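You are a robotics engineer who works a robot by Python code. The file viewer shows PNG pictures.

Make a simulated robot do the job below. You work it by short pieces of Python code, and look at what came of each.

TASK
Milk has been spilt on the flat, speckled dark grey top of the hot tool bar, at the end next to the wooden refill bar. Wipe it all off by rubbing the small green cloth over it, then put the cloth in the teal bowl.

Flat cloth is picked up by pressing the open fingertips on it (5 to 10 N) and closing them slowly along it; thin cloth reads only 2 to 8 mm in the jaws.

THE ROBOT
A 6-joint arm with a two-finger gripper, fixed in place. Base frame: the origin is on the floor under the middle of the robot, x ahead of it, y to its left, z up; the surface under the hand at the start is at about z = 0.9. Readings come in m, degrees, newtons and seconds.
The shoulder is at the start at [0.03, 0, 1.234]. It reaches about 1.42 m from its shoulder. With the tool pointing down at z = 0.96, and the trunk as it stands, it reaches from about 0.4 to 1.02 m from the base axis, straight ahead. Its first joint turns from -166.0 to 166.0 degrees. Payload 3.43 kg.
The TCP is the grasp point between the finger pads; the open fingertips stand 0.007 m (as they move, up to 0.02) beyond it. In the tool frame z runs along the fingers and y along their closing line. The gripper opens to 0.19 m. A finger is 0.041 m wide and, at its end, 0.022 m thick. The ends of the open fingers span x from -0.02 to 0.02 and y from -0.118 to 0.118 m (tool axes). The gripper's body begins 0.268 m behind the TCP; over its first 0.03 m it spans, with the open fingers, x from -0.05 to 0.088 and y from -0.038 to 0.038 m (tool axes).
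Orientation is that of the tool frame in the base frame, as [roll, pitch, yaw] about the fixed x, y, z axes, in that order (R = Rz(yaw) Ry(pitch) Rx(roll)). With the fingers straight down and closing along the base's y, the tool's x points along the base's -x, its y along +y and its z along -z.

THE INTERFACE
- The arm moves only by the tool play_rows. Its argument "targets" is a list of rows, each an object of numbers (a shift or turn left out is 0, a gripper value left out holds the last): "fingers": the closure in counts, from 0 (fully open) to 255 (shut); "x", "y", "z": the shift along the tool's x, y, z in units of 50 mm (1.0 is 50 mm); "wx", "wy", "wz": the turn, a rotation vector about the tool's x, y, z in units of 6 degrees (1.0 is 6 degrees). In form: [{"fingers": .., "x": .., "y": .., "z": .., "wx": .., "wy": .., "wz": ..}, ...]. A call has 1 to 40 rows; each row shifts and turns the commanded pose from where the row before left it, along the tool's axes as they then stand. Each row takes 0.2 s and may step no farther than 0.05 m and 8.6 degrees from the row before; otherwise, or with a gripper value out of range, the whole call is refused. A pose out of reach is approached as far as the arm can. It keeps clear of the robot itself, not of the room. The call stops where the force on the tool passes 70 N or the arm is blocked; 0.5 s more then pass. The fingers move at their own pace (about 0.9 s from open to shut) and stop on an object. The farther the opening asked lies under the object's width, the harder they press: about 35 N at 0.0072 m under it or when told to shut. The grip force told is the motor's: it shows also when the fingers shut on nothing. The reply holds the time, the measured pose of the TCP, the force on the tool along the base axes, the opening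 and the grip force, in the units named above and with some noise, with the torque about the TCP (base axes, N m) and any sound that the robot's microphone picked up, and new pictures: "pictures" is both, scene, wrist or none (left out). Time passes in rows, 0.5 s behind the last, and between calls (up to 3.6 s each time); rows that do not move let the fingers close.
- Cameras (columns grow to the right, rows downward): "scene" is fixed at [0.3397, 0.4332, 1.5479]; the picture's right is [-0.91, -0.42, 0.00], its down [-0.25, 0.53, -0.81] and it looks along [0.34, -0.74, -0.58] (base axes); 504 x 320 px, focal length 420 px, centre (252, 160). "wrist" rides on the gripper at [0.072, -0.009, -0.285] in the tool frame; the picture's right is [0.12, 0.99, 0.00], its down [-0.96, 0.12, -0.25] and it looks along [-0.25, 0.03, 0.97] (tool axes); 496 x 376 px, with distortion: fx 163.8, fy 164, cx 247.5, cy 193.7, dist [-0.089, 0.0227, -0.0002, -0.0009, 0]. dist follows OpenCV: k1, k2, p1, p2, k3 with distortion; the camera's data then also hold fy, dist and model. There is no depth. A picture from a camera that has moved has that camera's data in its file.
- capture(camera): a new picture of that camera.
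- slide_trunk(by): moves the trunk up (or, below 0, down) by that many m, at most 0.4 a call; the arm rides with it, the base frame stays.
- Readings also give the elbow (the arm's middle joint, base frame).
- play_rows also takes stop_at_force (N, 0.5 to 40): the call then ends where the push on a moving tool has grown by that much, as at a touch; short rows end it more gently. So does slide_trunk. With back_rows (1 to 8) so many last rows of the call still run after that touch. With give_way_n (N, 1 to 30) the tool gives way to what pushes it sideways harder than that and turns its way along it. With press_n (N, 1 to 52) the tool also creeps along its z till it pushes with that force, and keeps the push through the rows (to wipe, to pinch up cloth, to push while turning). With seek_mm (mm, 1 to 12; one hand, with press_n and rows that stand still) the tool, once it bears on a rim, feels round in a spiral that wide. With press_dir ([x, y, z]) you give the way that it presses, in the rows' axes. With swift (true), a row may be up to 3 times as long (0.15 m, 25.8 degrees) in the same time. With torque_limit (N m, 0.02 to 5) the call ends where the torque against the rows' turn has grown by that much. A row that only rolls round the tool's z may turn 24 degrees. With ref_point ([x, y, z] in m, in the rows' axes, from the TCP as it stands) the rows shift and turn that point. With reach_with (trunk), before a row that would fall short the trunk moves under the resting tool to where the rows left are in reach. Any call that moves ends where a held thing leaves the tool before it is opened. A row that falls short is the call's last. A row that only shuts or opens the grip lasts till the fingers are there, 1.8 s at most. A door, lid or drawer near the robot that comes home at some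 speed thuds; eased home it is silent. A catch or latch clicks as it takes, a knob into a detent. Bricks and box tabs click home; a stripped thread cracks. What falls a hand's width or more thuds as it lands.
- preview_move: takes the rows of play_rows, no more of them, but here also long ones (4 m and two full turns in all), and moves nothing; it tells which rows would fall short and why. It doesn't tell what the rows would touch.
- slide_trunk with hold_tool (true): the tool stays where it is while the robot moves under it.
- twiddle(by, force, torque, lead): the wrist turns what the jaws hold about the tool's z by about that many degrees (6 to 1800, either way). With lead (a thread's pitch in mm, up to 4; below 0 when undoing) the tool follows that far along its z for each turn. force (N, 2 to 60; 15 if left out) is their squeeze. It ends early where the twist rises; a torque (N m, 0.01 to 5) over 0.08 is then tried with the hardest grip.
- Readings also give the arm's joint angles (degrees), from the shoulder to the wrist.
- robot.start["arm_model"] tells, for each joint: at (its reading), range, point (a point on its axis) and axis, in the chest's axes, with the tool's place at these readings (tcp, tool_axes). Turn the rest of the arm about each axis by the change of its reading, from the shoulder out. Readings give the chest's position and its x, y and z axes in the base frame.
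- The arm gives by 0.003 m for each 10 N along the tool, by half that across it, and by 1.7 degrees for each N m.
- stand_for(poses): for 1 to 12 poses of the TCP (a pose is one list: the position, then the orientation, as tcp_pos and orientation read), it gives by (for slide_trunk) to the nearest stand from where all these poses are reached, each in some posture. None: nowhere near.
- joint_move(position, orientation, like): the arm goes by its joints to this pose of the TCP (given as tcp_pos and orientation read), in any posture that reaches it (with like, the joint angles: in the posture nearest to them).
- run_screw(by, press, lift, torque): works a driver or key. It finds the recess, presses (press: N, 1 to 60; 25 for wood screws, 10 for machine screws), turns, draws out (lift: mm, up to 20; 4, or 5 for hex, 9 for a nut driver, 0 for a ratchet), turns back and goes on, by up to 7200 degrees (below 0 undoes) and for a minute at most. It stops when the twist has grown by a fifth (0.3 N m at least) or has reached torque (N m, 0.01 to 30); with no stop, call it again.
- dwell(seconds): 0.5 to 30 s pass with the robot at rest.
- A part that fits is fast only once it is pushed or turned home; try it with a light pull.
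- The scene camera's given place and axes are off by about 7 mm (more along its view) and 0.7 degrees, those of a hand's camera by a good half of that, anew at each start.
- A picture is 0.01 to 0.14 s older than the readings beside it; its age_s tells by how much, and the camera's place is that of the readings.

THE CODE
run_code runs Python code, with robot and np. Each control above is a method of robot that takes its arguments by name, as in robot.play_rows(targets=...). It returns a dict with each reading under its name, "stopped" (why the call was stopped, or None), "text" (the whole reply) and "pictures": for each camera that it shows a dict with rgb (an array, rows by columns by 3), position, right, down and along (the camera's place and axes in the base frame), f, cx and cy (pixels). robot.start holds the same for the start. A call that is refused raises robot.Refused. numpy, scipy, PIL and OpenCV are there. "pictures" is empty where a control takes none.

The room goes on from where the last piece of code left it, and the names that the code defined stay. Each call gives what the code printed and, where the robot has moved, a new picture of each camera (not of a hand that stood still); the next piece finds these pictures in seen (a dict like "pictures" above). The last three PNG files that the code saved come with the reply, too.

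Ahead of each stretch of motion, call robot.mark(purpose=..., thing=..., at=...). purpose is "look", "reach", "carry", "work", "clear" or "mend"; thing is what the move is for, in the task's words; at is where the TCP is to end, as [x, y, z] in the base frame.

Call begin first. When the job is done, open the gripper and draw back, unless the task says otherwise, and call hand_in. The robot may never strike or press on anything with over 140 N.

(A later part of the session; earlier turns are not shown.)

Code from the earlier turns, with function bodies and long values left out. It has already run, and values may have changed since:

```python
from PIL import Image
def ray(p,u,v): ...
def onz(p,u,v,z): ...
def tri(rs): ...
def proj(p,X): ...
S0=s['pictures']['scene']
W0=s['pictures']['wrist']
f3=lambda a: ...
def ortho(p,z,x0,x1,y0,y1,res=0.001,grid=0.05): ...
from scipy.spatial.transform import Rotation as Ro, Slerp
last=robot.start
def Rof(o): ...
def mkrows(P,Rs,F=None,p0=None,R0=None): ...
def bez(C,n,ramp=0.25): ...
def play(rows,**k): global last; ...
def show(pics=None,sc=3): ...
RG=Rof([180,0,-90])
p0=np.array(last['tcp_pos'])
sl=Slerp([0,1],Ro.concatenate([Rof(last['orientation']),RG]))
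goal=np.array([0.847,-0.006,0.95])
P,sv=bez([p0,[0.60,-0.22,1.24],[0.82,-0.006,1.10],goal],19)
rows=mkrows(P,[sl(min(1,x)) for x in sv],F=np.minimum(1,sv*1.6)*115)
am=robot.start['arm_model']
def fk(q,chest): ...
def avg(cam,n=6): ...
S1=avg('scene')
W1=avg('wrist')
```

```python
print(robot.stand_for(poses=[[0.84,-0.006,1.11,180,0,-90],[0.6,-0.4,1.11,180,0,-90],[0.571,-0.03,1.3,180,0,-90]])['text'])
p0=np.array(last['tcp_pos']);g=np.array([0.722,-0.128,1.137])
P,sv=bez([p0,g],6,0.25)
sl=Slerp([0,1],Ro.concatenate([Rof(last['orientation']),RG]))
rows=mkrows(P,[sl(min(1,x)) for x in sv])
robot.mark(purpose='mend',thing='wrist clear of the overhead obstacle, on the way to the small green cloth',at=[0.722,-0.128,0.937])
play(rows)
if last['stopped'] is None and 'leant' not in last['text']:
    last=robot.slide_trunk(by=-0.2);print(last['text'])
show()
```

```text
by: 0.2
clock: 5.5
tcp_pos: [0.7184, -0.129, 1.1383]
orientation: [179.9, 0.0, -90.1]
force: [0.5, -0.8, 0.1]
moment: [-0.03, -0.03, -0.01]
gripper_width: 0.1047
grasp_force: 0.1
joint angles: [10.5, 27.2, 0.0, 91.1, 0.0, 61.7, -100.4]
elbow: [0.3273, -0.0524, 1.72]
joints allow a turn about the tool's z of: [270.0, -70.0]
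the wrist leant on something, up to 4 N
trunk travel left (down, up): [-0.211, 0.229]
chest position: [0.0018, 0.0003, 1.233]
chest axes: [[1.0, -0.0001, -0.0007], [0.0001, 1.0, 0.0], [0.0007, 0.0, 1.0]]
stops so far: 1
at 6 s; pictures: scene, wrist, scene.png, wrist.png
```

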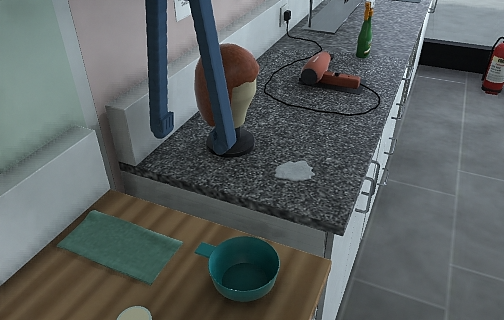

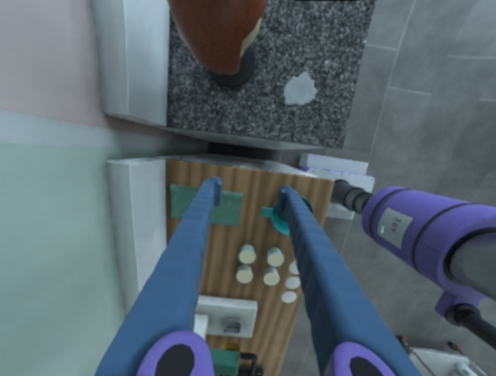

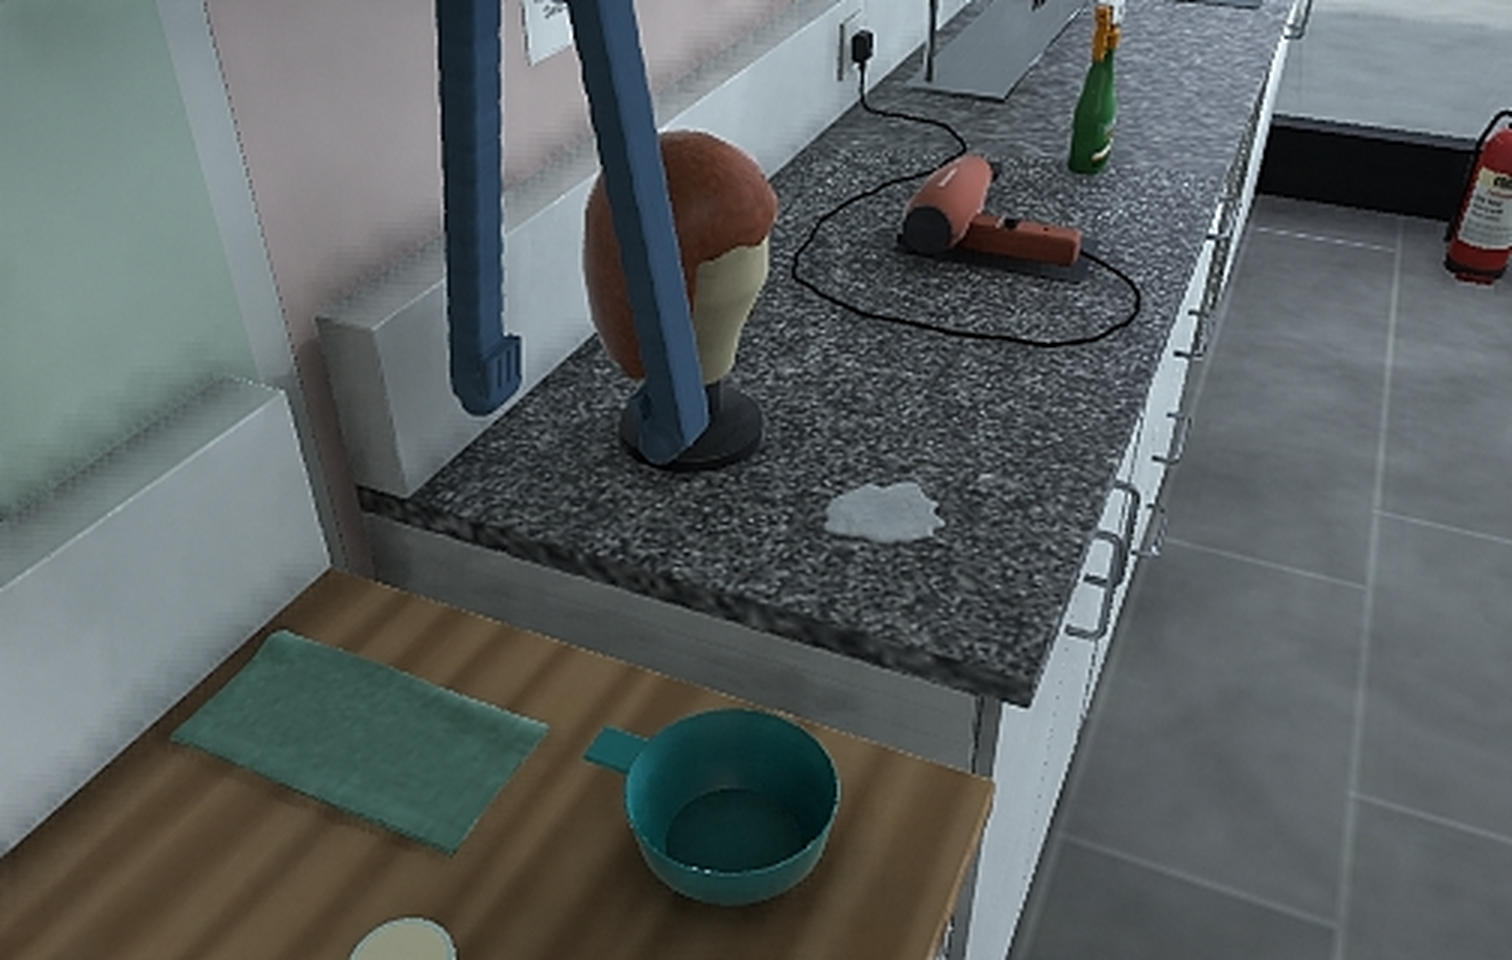

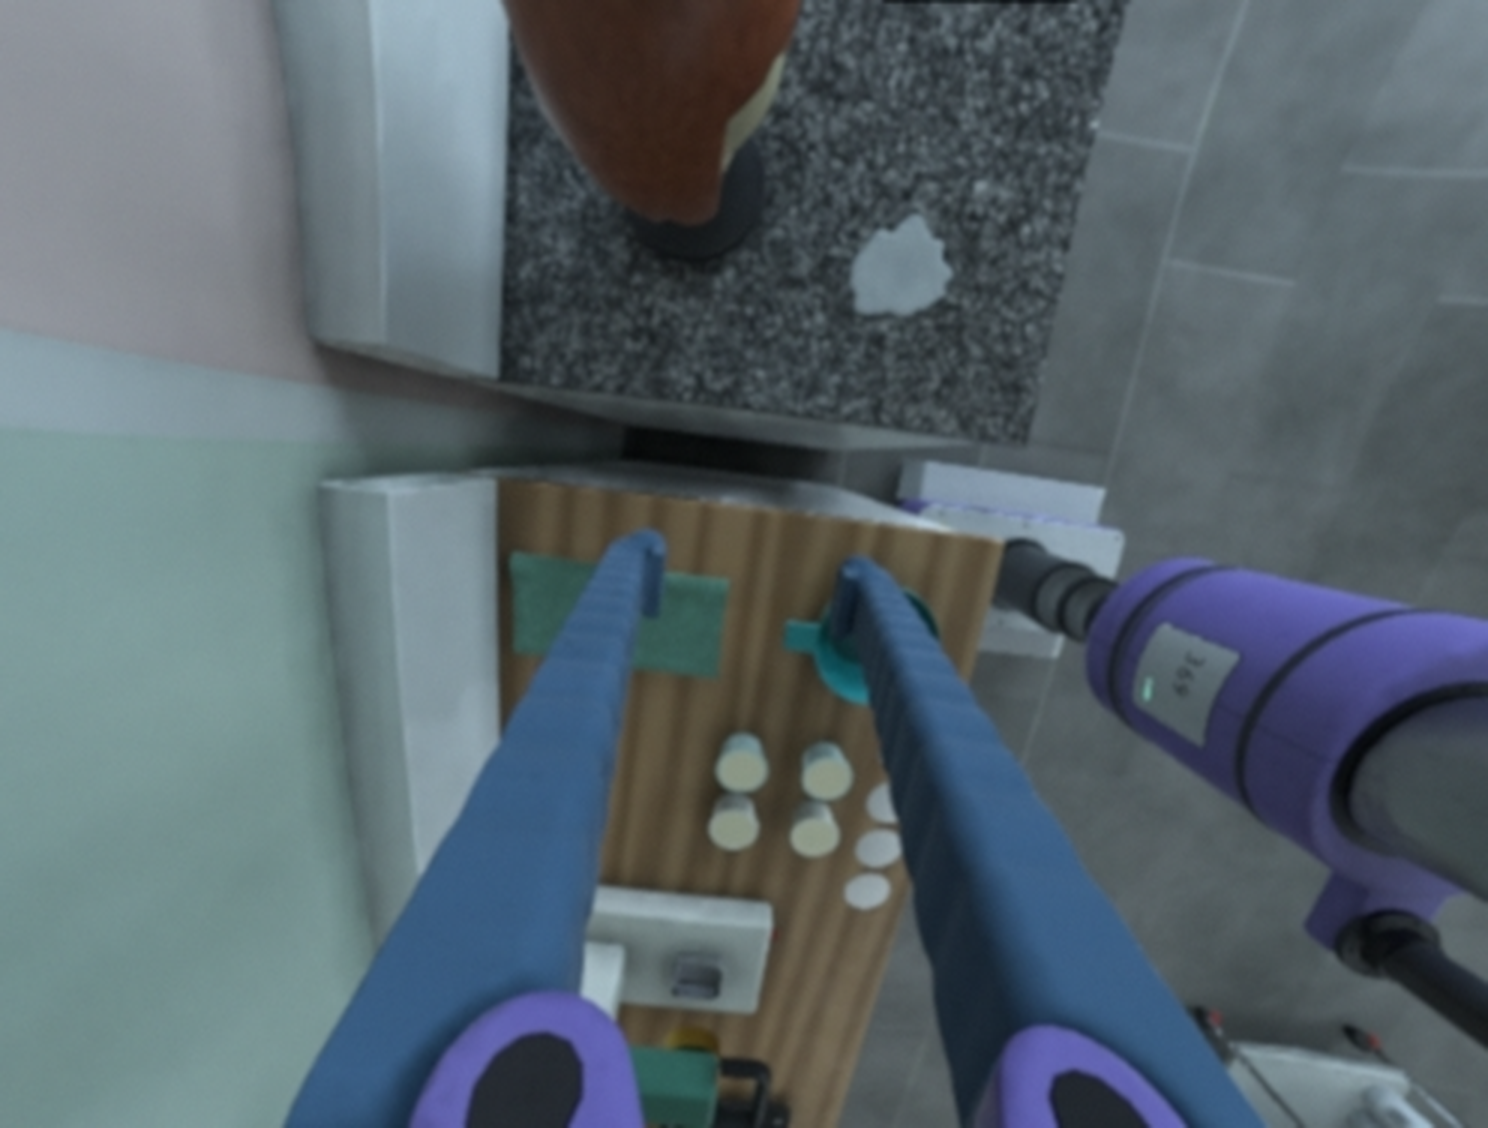

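```python
for p in [[0.84,-0.006,0.91],[0.84,-0.006,1.01],[0.84,-0.006,1.11],[0.6,-0.4,1.11],[0.571,-0.03,1.3],[0.571,-0.03,1.2]]:
    print(p,robot.stand_for(poses=[p+[180,0,-90]])['text'],'|',robot.preview_move(targets=mkrows([p],RG))['text'])
W2=avg('wrist')
Image.fromarray(ortho(W2,0.897,0.35,1.15,-0.75,0.35)).save('b.png')
```

```text
[0.84, -0.006, 0.91] by: 0.0 | every row is in reach
[0.84, -0.006, 1.01] by: 0.1 | every row is in reach
[0.84, -0.006, 1.11] by: 0.2 | every row is in reach
[0.6, -0.4, 1.11] by: 0.0 | every row is in reach
[0.571, -0.03, 1.3] by: 0.0 | every row is in reach
[0.571, -0.03, 1.2] by: 0.0 | every row is in reach
at 6 s; pictures: scene, wrist, b.png
```

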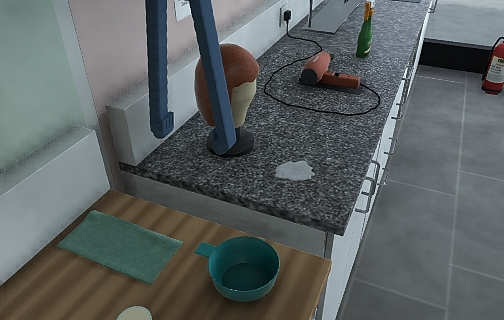

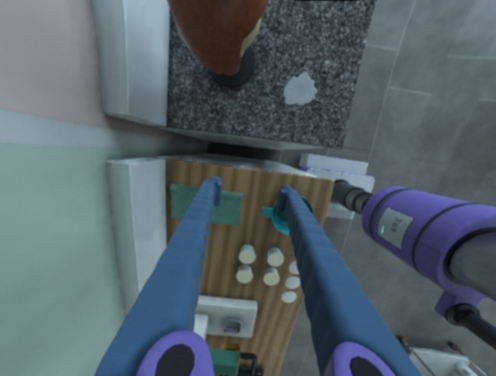

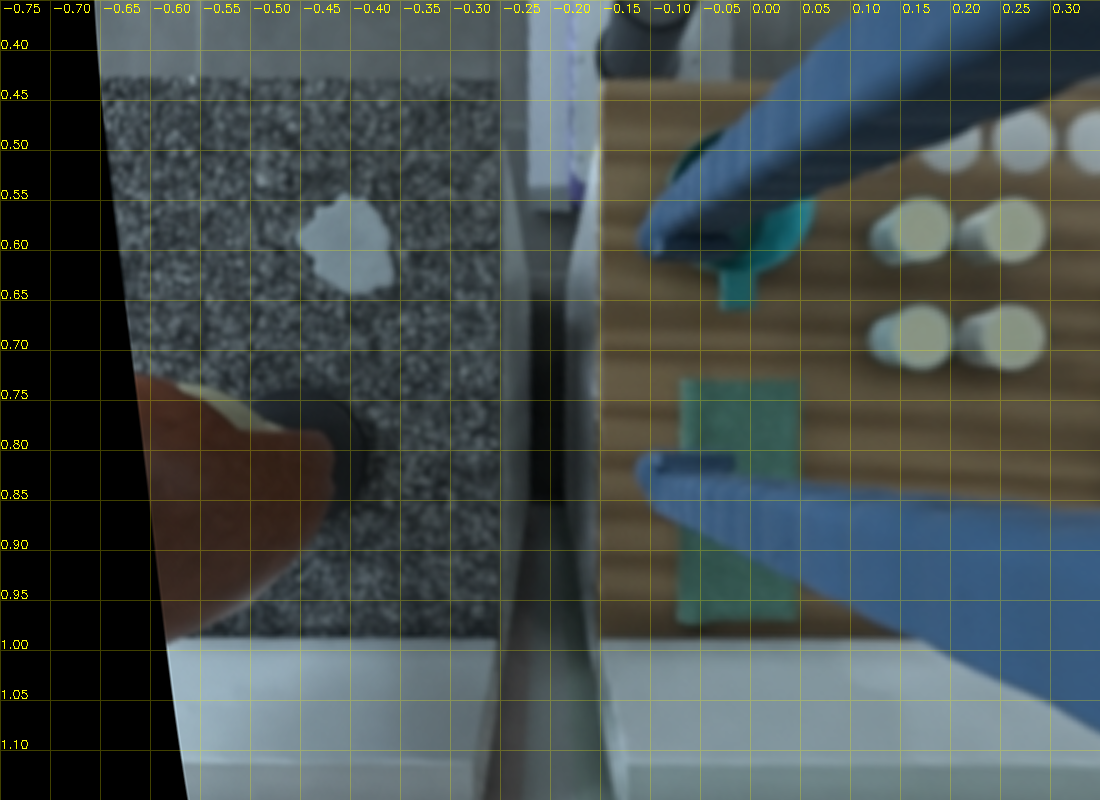

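```python
for p in [[0.718,-0.129,1.09],[0.718,-0.129,1.04],[0.718,-0.129,0.99],[0.718,-0.129,0.94],[0.76,-0.1,0.96],[0.76,-0.1,0.935],[0.80,-0.06,0.93],[0.84,-0.008,0.925],[0.84,-0.008,0.935],[0.84,-0.008,0.945],[0.84,-0.008,0.96],[0.80,-0.06,0.96],[0.76,-0.1,0.99],[0.571,-0.03,1.05]]:
    print(p,robot.stand_for(poses=[p+[180,0,-90]])['text'])
```

```text
[0.718, -0.129, 1.09] by: 0.0
[0.718, -0.129, 1.04] by: 0.0
[0.718, -0.129, 0.99] by: 0.0
[0.718, -0.129, 0.94] by: 0.0
[0.76, -0.1, 0.96] by: 0.0
[0.76, -0.1, 0.935] by: 0.0
[0.8, -0.06, 0.93] by: 0.0
[0.84, -0.008, 0.925] by: 0.0
[0.84, -0.008, 0.935] by: 0.0
[0.84, -0.008, 0.945] by: 0.1
[0.84, -0.008, 0.96] by: 0.1
[0.8, -0.06, 0.96] by: 0.0
[0.76, -0.1, 0.99] by: 0.0
[0.571, -0.03, 1.05] by: 0.0
at 6 s; pictures: scene, wrist
```

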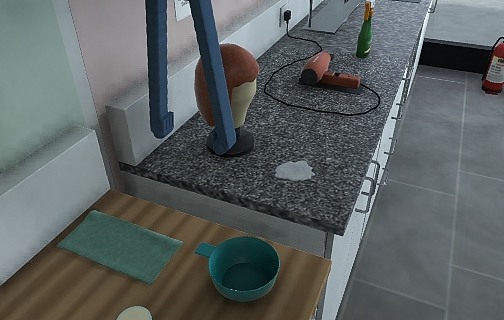

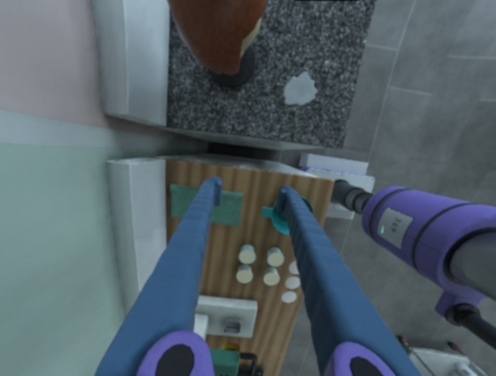

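```python
robot.mark(purpose='reach',thing='small green cloth',at=[0.843,-0.009,0.915])
last=robot.slide_trunk(by=-0.2);print(last['text'])
if last['stopped'] is None and 'leant' not in last['text']:
    p0=np.array(last['tcp_pos']);g=np.array([0.843,-0.009,0.932])
    P,sv=bez([p0,[0.80,-0.10,0.938],g],10,0.35)
    play(mkrows(P,RG))
show()
```

```text
clock: 8.5
tcp_pos: [0.7203, -0.1285, 0.9391]
orientation: [179.8, 0.0, -90.1]
force: [1.0, -0.2, -0.2]
moment: [0.0, -0.01, 0.01]
gripper_width: 0.1047
grasp_force: 0.0
joint angles: [10.5, 27.3, 0.0, 90.9, 0.0, 61.9, -100.4]
elbow: [0.326, -0.0573, 1.5206]
trunk travel left (down, up): [-0.011, 0.429]
chest position: [0.0006, -0.0009, 1.0337]
chest axes: [[1.0, 0.0, -0.0009], [0.0, 1.0, 0.0], [0.0009, 0.0, 1.0]]
stops so far: 1
clock: 11.0
tcp_pos: [0.8422, -0.0085, 0.9324]
orientation: [-179.9, 0.0, -89.8]
force: [0.2, -0.9, 0.7]
moment: [0.04, -0.02, 0.0]
gripper_width: 0.1047
grasp_force: 0.0
joint angles: [0.6, 38.6, 0.0, 70.8, 0.0, 70.6, -90.8]
elbow: [0.4216, -0.0042, 1.4529]
joints allow a turn about the tool's z of: [260.0, -80.0]
trunk travel left (down, up): [-0.011, 0.429]
chest position: [0.0007, -0.001, 1.0336]
chest axes: [[1.0, 0.0, -0.001], [0.0, 1.0, 0.0001], [0.001, -0.0001, 1.0]]
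stops so far: 1
at 11 s; pictures: scene, wrist, scene.png, wrist.png
```

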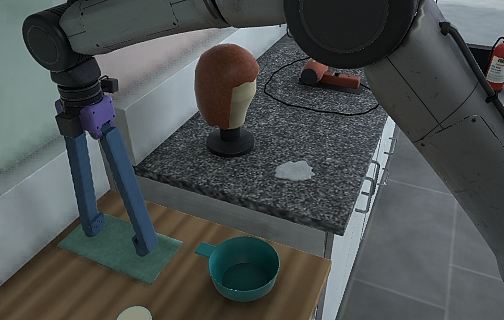

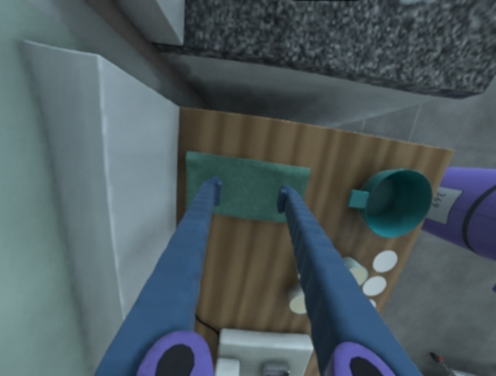

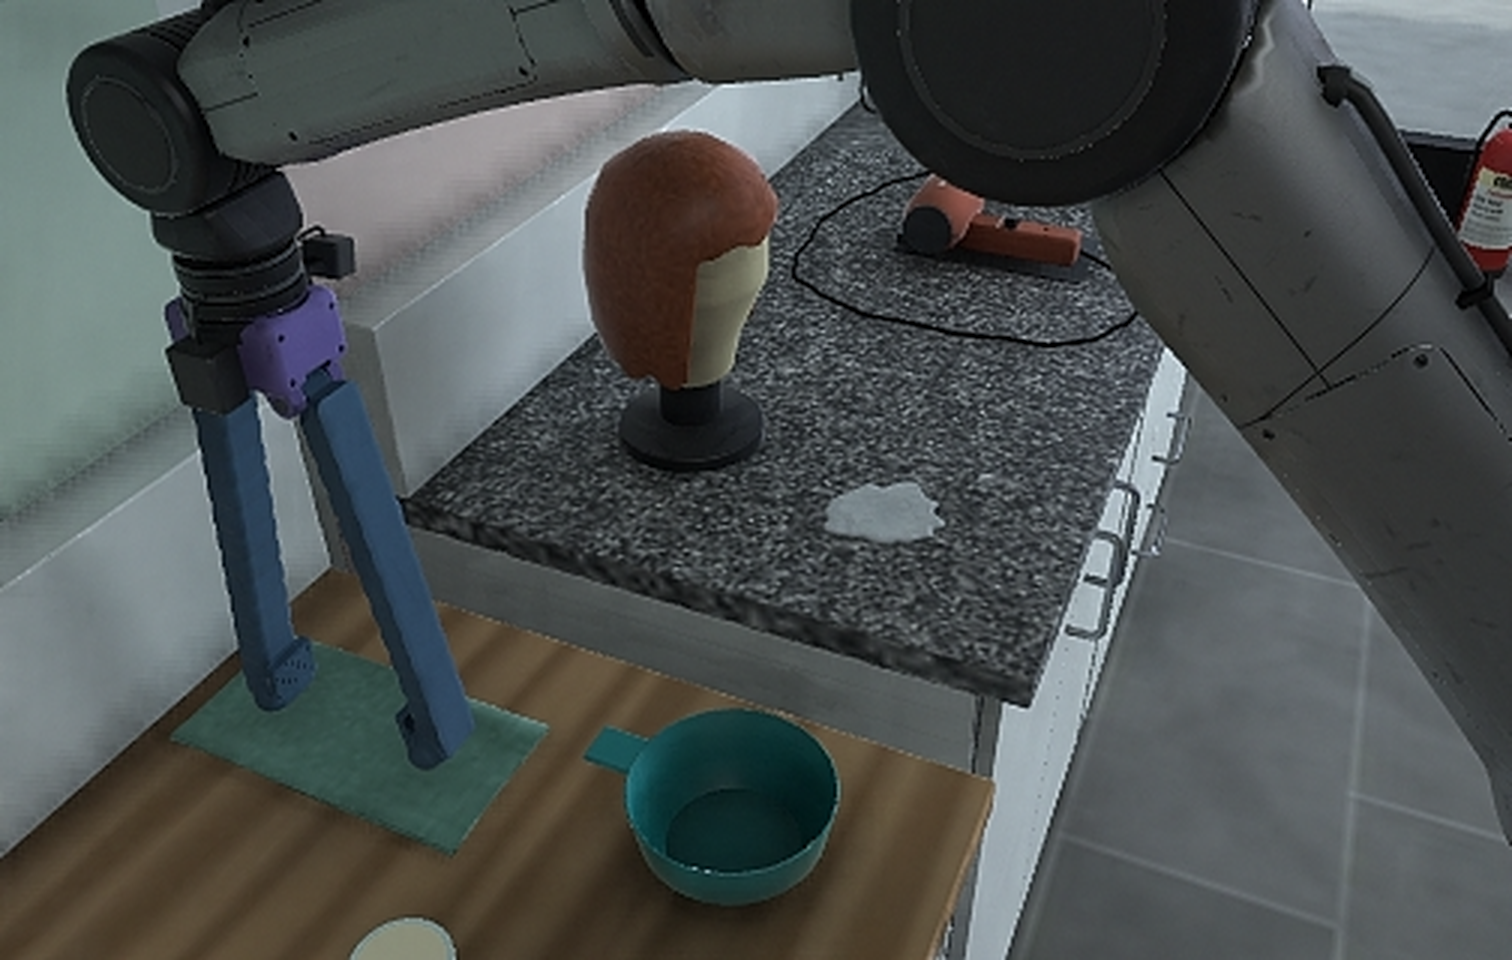

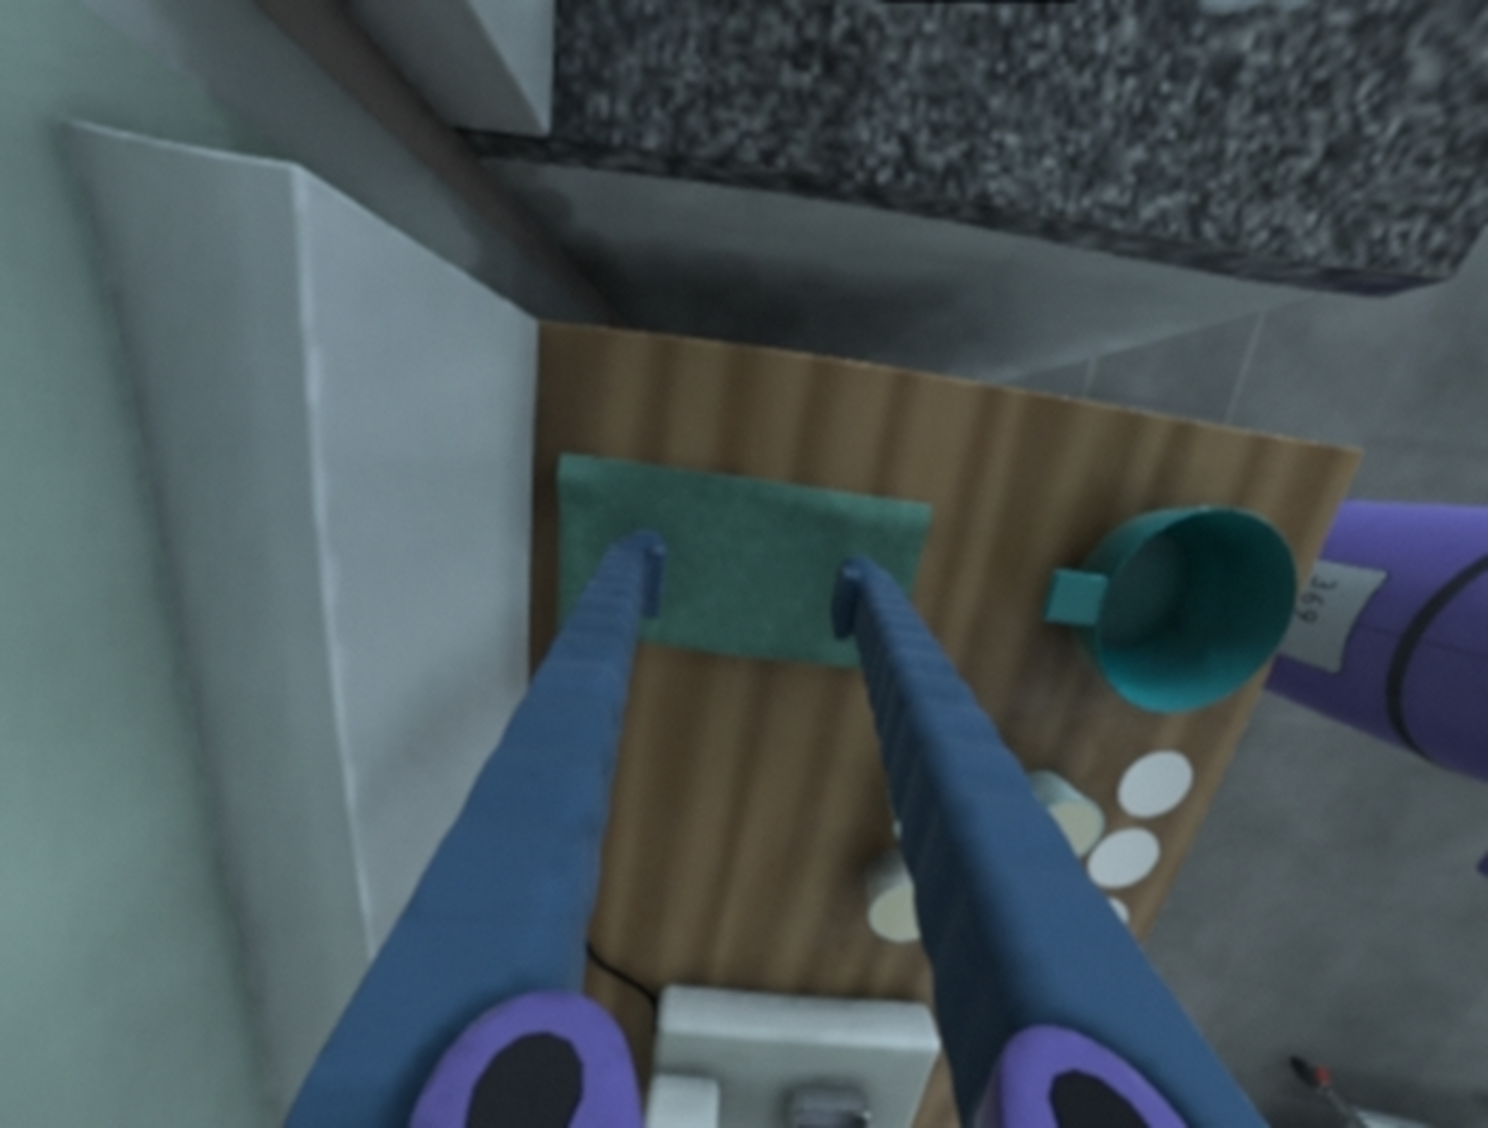

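```python
W3=cur_wrist
for a in [(560,454),(933,505),(640,643),(855,667)]: print(onz(W3,*f3(a),0.9))
p0=np.array(last['tcp_pos'])
P=[p0+[min(0.004,0.0014*(i+1)),0,-0.004*(i+1)] for i in range(8)]
play(mkrows(P,RG),stop_at_force=3)
if last['stopped']:
    robot.mark(purpose='reach',thing='small green cloth',at=[float(v) for v in last['tcp_pos']])
    rows=[{'fingers':115}]*3+[{'fingers':int(f)} for f in np.linspace(124,255,16)]+[{'fingers':255}]
    play(rows,press_n=7)
show()
```

```text
[ 0.9665 -0.0694  0.9   ]
[ 0.7242 -0.0667  0.9   ]
[0.9064 0.0517 0.9   ]
[0.7551 0.0514 0.9   ]
clock: 12.5
tcp_pos: [0.8462, -0.0075, 0.9195]
orientation: [-179.9, 0.1, -89.8]
force: [-0.3, 0.4, 1.3]
moment: [0.01, 0.0, 0.03]
gripper_width: 0.1047
grasp_force: 0.1
joint angles: [0.6, 39.4, 0.0, 71.3, 0.1, 69.3, -90.8]
elbow: [0.4278, -0.006, 1.4464]
joints allow a turn about the tool's z of: [260.0, -80.0]
trunk travel left (down, up): [-0.011, 0.429]
chest position: [0.0008, -0.0009, 1.0335]
chest axes: [[1.0, 0.0, -0.001], [0.0, 1.0, 0.0], [0.001, 0.0, 1.0]]
stops so far: 1
stopped in row 5: the force on the tool changed by as much as was asked; the commanded pose now lies on the row's line, as far along as the tool got
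clock: 24.5
tcp_pos: [0.8468, -0.0081, 0.9212]
orientation: [-179.8, -0.2, -90.2]
force: [0.2, -0.5, 7.6]
mean force: [-0.06, -0.16, 7.11]
moment: [0.03, -0.02, -0.02]
gripper_width: 0.0061
grasp_force: 5.5
joint angles: [0.6, 39.3, 0.0, 71.2, -0.1, 69.3, -90.4]
elbow: [0.4273, -0.0033, 1.4469]
joints allow a turn about the tool's z of: [260.0, -80.0]
trunk travel left (down, up): [-0.011, 0.429]
chest position: [0.0004, -0.0009, 1.0336]
chest axes: [[1.0, 0.0, -0.0006], [0.0, 1.0, 0.0], [0.0006, 0.0, 1.0]]
stops so far: 1
at 25 s; pictures: scene, wrist, scene.png, wrist.png
```

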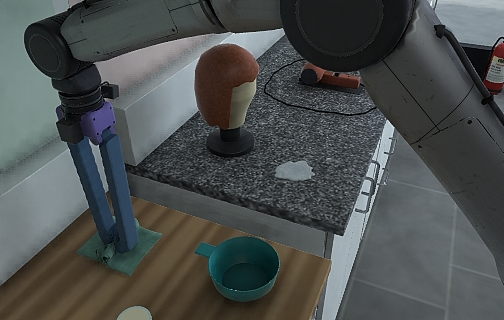

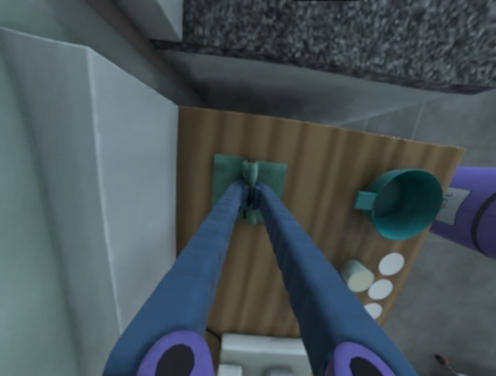

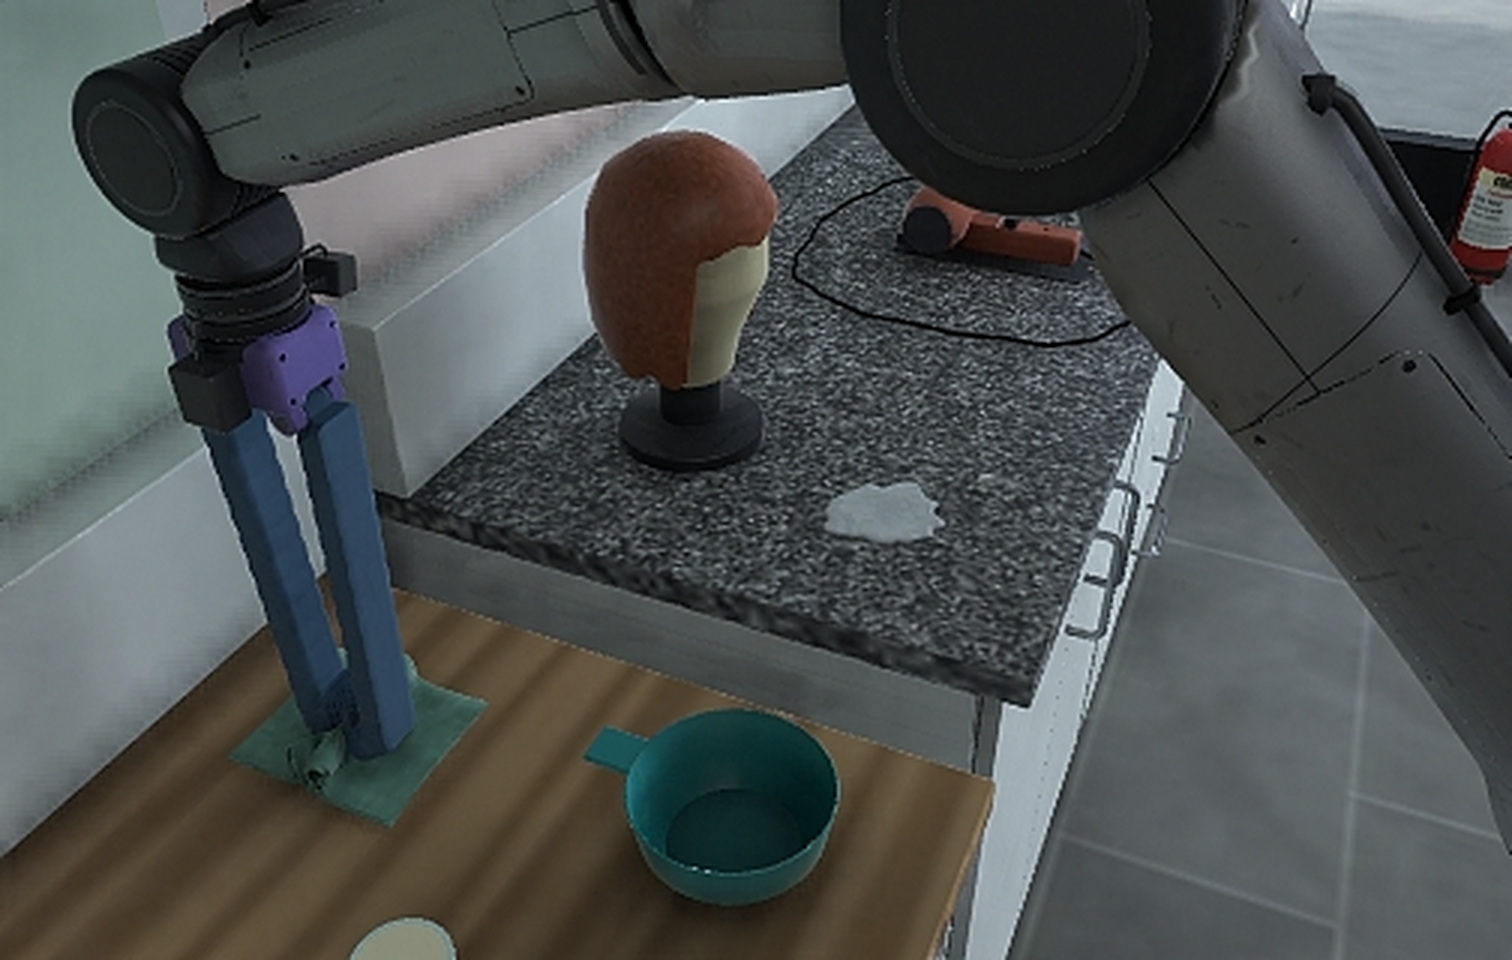

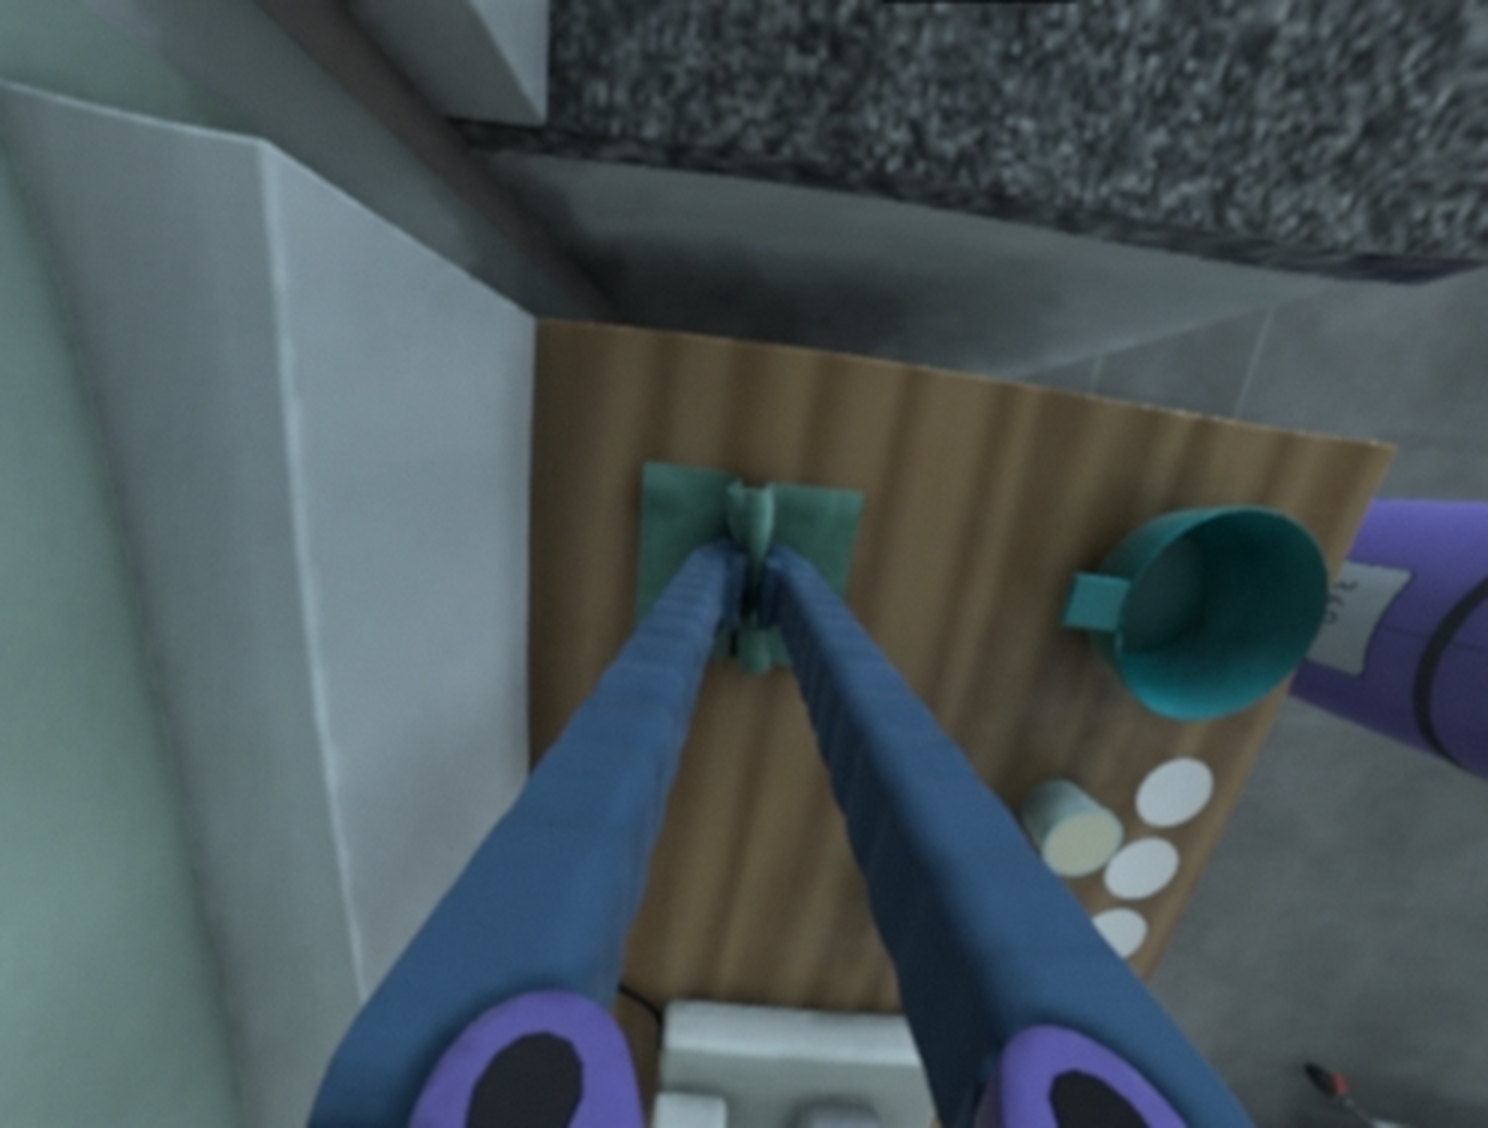

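```python
p0=np.array(last['tcp_pos']);g=np.array([0.60,-0.325,0.99])
P,sv=bez([p0,[0.845,-0.02,0.945],[0.80,-0.11,0.925],[0.70,-0.16,1.01],[0.61,-0.25,1.01],g],17,0.3)
print(P)
print([robot.stand_for(poses=[[float(v) for v in p]+[180,0,-90]])['text'] for p in P])
```

```text
[[ 0.8463 -0.0101  0.924 ]
 [ 0.8428 -0.0183  0.929 ]
 [ 0.8345 -0.0326  0.9339]
 [ 0.821  -0.0519  0.9393]
 [ 0.8018 -0.0752  0.9466]
 [ 0.7787 -0.1001  0.9555]
 [ 0.7547 -0.1241  0.9648]
 [ 0.7302 -0.1476  0.974 ]
 [ 0.7057 -0.1713  0.9826]
 [ 0.6813 -0.1956  0.99  ]
 [ 0.6578 -0.2211  0.9956]
 [ 0.6358 -0.2484  0.9987]
 [ 0.6188 -0.2743  0.9986]
 [ 0.6081 -0.2958  0.9962]
 [ 0.6027 -0.3119  0.9932]
 [ 0.6005 -0.3217  0.9909]
 [ 0.6    -0.325   0.99  ]]
['by: 0.2', 'by: 0.2', 'by: 0.2', 'by: 0.2', 'by: 0.1', 'by: 0.1', 'by: 0.1', 'by: 0.0', 'by: 0.0', 'by: 0.0', 'by: 0.0', 'by: 0.0', 'by: 0.0', 'by: 0.0', 'by: 0.0', 'by: 0.0', 'by: 0.0']
at 25 s; pictures: scene, wrist
```

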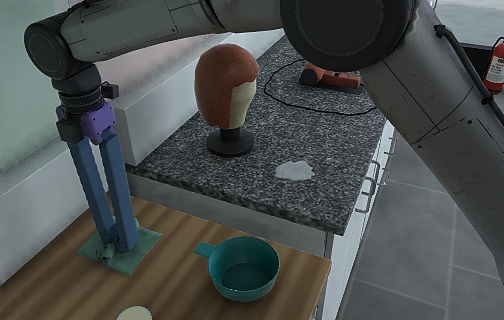

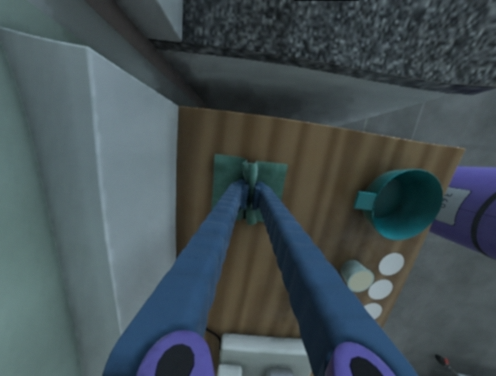

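```python
from scipy.interpolate import PchipInterpolator
def spl(Wp,n,ramp=0.25):
    Wp=np.array(Wp,float);t=np.r_[0,np.cumsum(np.linalg.norm(np.diff(Wp,axis=0),axis=1))]
    B=PchipInterpolator(t,Wp)(np.linspace(0,t[-1],800));L=np.r_[0,np.cumsum(np.linalg.norm(np.diff(B,axis=0),axis=1))]
    u=(np.arange(n)+.5)/n;v=np.minimum(1,np.minimum(u,1-u)/ramp);sv=np.cumsum(v)/v.sum()
    return np.stack([np.interp(sv*L[-1],L,B[:,k]) for k in range(3)],1),sv
P,sv=spl([p0,[0.844,-0.011,0.931],[0.80,-0.065,0.936],[0.745,-0.115,0.941],[0.69,-0.175,0.99],[0.63,-0.25,1.0],g],18,0.3)
print(P)
robot.mark(purpose='carry',thing='small green cloth',at=[0.60,-0.325,0.99])
play(mkrows(P,RG,F=[255]*len(P)));show()
```

```text
[[ 0.8462 -0.0087  0.9242]
 [ 0.8428 -0.0123  0.9315]
 [ 0.833  -0.0245  0.9336]
 [ 0.8195 -0.0419  0.9347]
 [ 0.8013 -0.0636  0.9359]
 [ 0.7766 -0.0869  0.9378]
 [ 0.751  -0.1093  0.9401]
 [ 0.7287 -0.1318  0.9511]
 [ 0.7108 -0.1513  0.9725]
 [ 0.6915 -0.1732  0.9895]
 [ 0.6692 -0.1983  0.9951]
 [ 0.6473 -0.2242  0.9987]
 [ 0.6286 -0.2526  1.    ]
 [ 0.6163 -0.278   0.9983]
 [ 0.6082 -0.2984  0.9954]
 [ 0.6033 -0.3131  0.9926]
 [ 0.6008 -0.322   0.9907]
 [ 0.6    -0.325   0.99  ]]
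clock: 28.7
tcp_pos: [0.5997, -0.3264, 0.986]
orientation: [179.8, 0.0, -89.6]
force: [0.4, 0.1, -0.5]
moment: [-0.04, -0.01, 0.0]
gripper_width: 0.0061
grasp_force: 5.6
joint angles: [29.8, 21.5, 0.0, 94.1, 0.0, 64.6, -120.2]
elbow: [0.247, -0.1246, 1.5503]
joints allow a turn about the tool's z of: [290.0, -50.0]
trunk travel left (down, up): [-0.011, 0.429]
chest position: [0.0005, -0.0009, 1.0335]
chest axes: [[1.0, 0.0, -0.0008], [0.0, 1.0, 0.0], [0.0008, 0.0, 1.0]]
stops so far: 1
at 29 s; pictures: scene, wrist, scene.png, wrist.png
```

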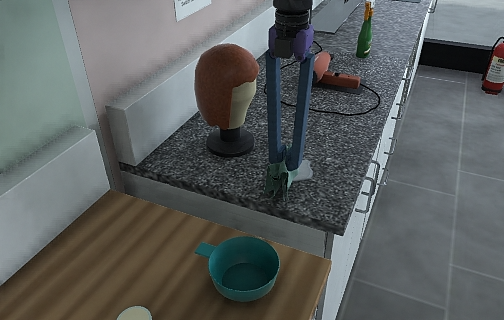

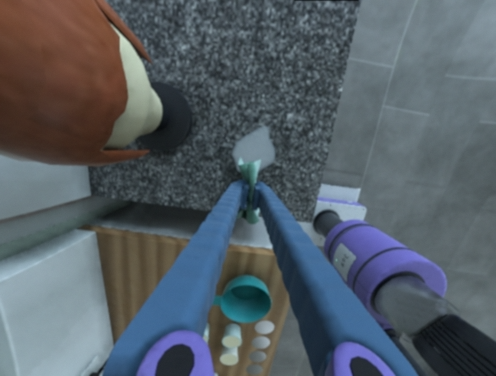

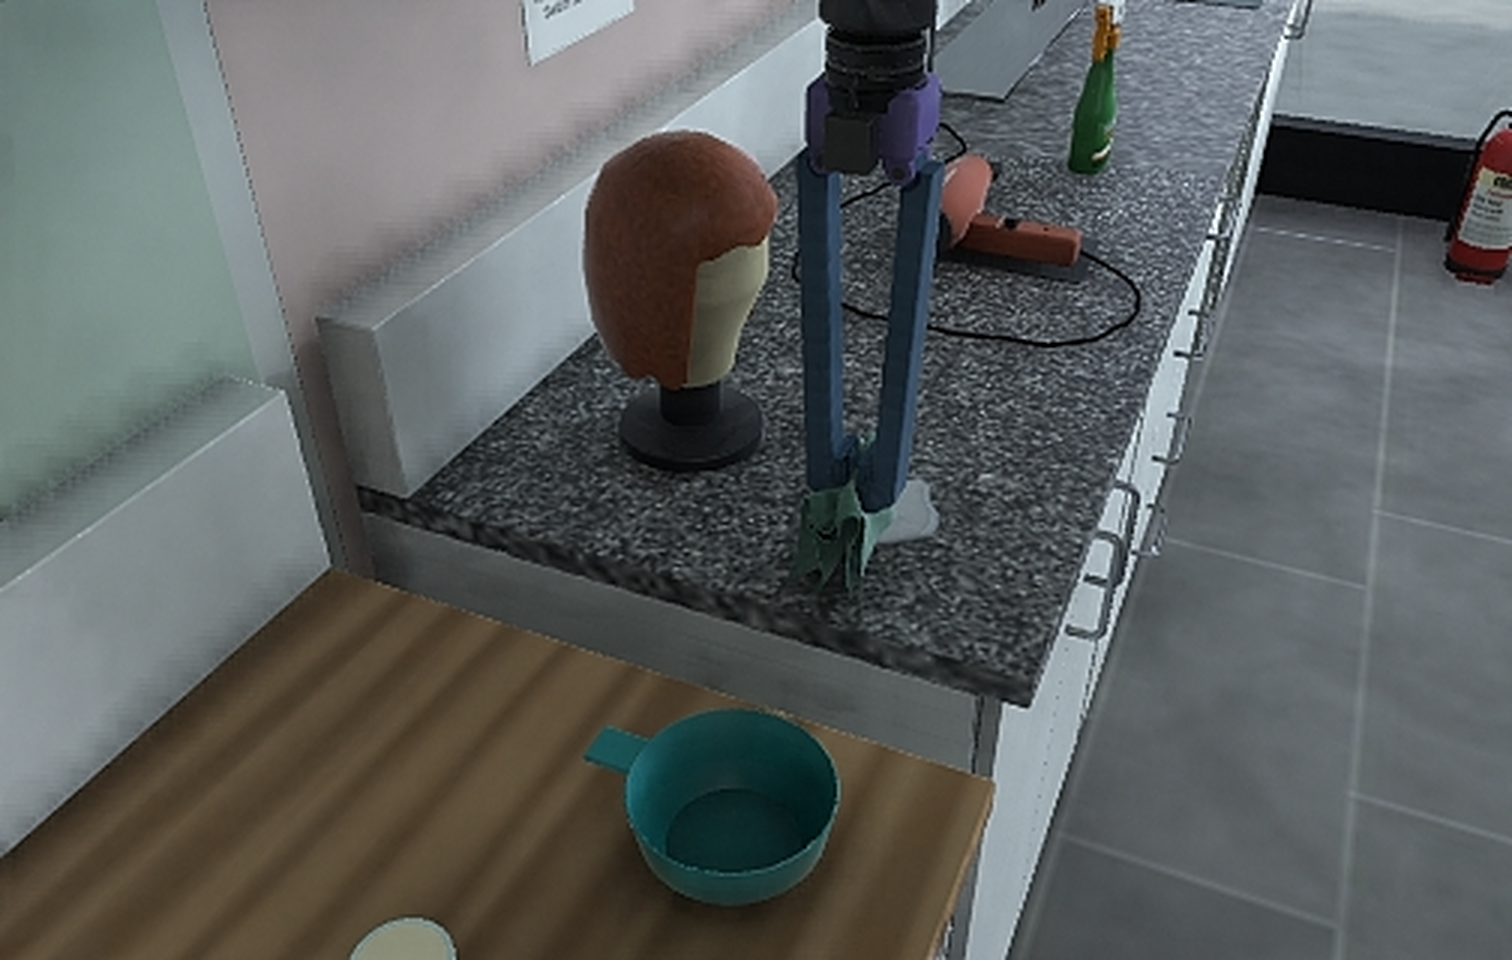

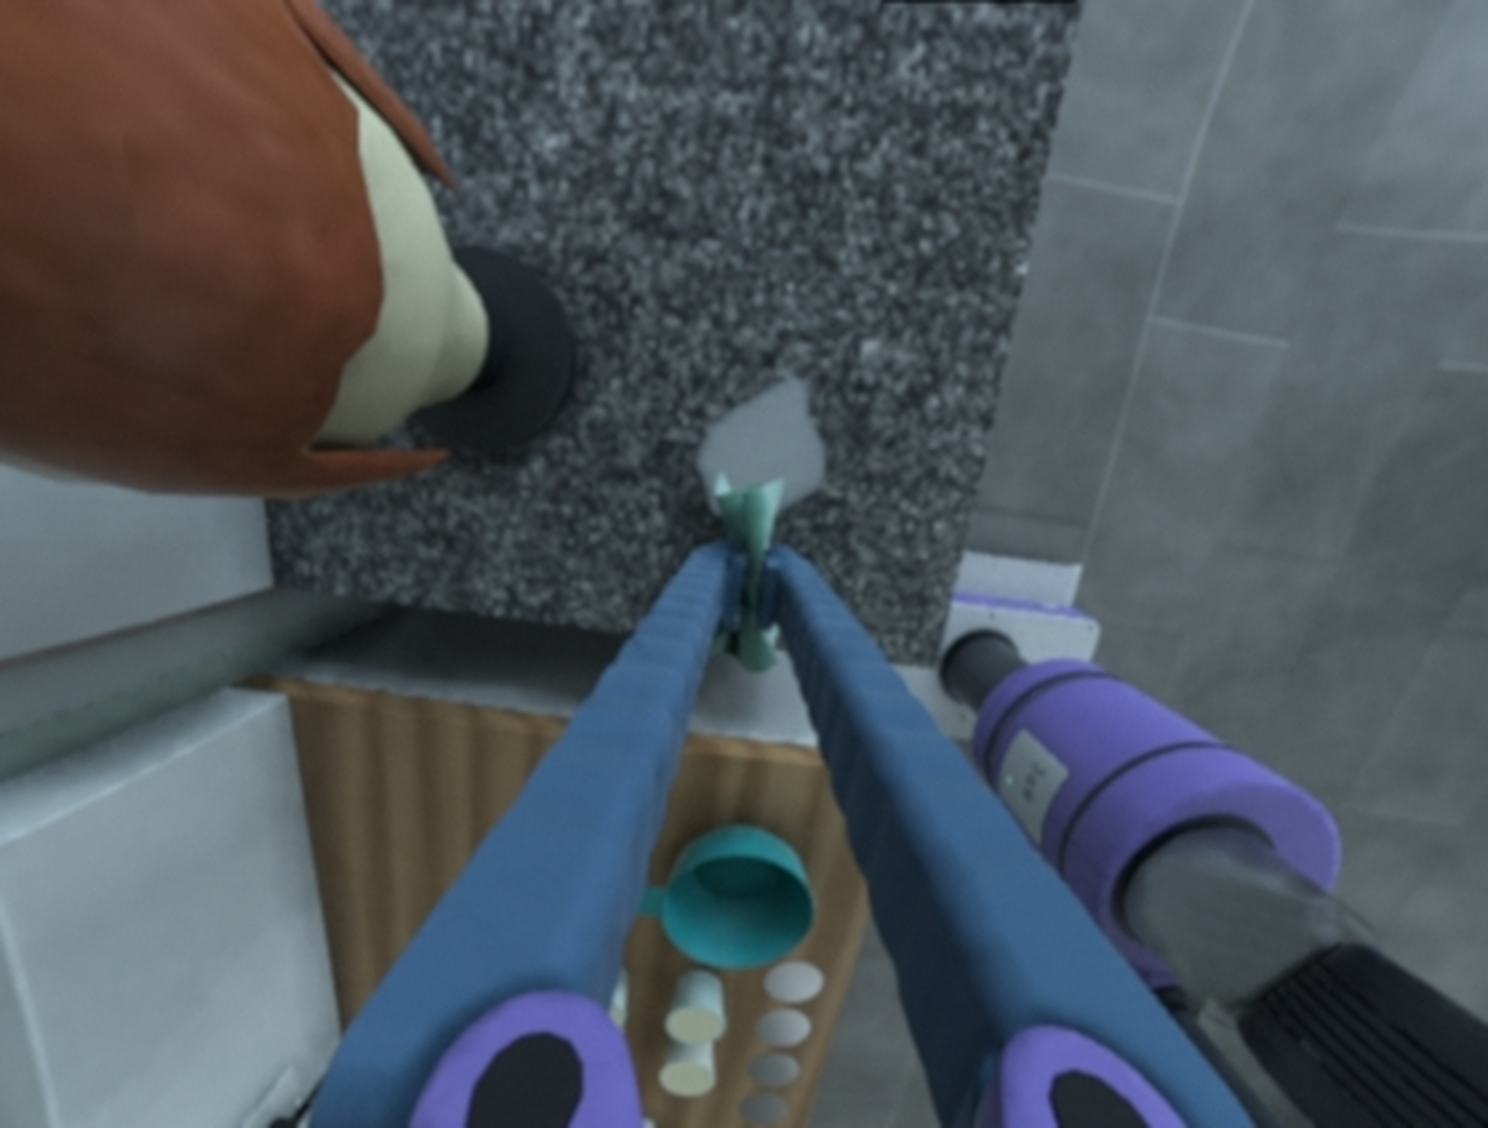

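```python
S4=avg('scene');W4=avg('wrist')
A=[ortho(p,0.899,0.42,0.78,-0.60,-0.24,res=0.0007) for p in (W2,W4,S1,S4)]
Image.fromarray(np.vstack([np.hstack(A[:2]),np.hstack(A[2:])])).save('a.png')
im=Image.fromarray(S4['rgb']).crop((240,130,340,215));im.resize((im.width*10,im.height*10),Image.BICUBIC).save('c.png')
print('fringe',tri([ray(S4,*f3((777,215))),ray(W4,*f3((383,285))),ray(W0,*f3((745,700)))]))
print('nose',tri([ray(W4,*f3((488,330))),ray(W0,*f3((737,669)))]))
print('hair corner',tri([ray(S4,*f3((688,387))),ray(W4,*f3((447,455))),ray(W0,*f3((802,695)))]))
```

```text
fringe (array([ 0.7267, -0.4444,  1.1215]), [np.float64(0.005819680236017905), np.float64(0.010317271606814409), np.float64(0.006884731114731567)])
nose (array([ 0.7717, -0.4554,  0.9587]), [np.float64(0.000535159417719252), np.float64(0.0005351594177193263)])
hair corner (array([ 0.7815, -0.378 ,  0.9871]), [np.float64(0.0003712554844777598), np.float64(0.00336956178256059), np.float64(0.0035385909376022167)])
at 29 s; pictures: a.png, c.png
```

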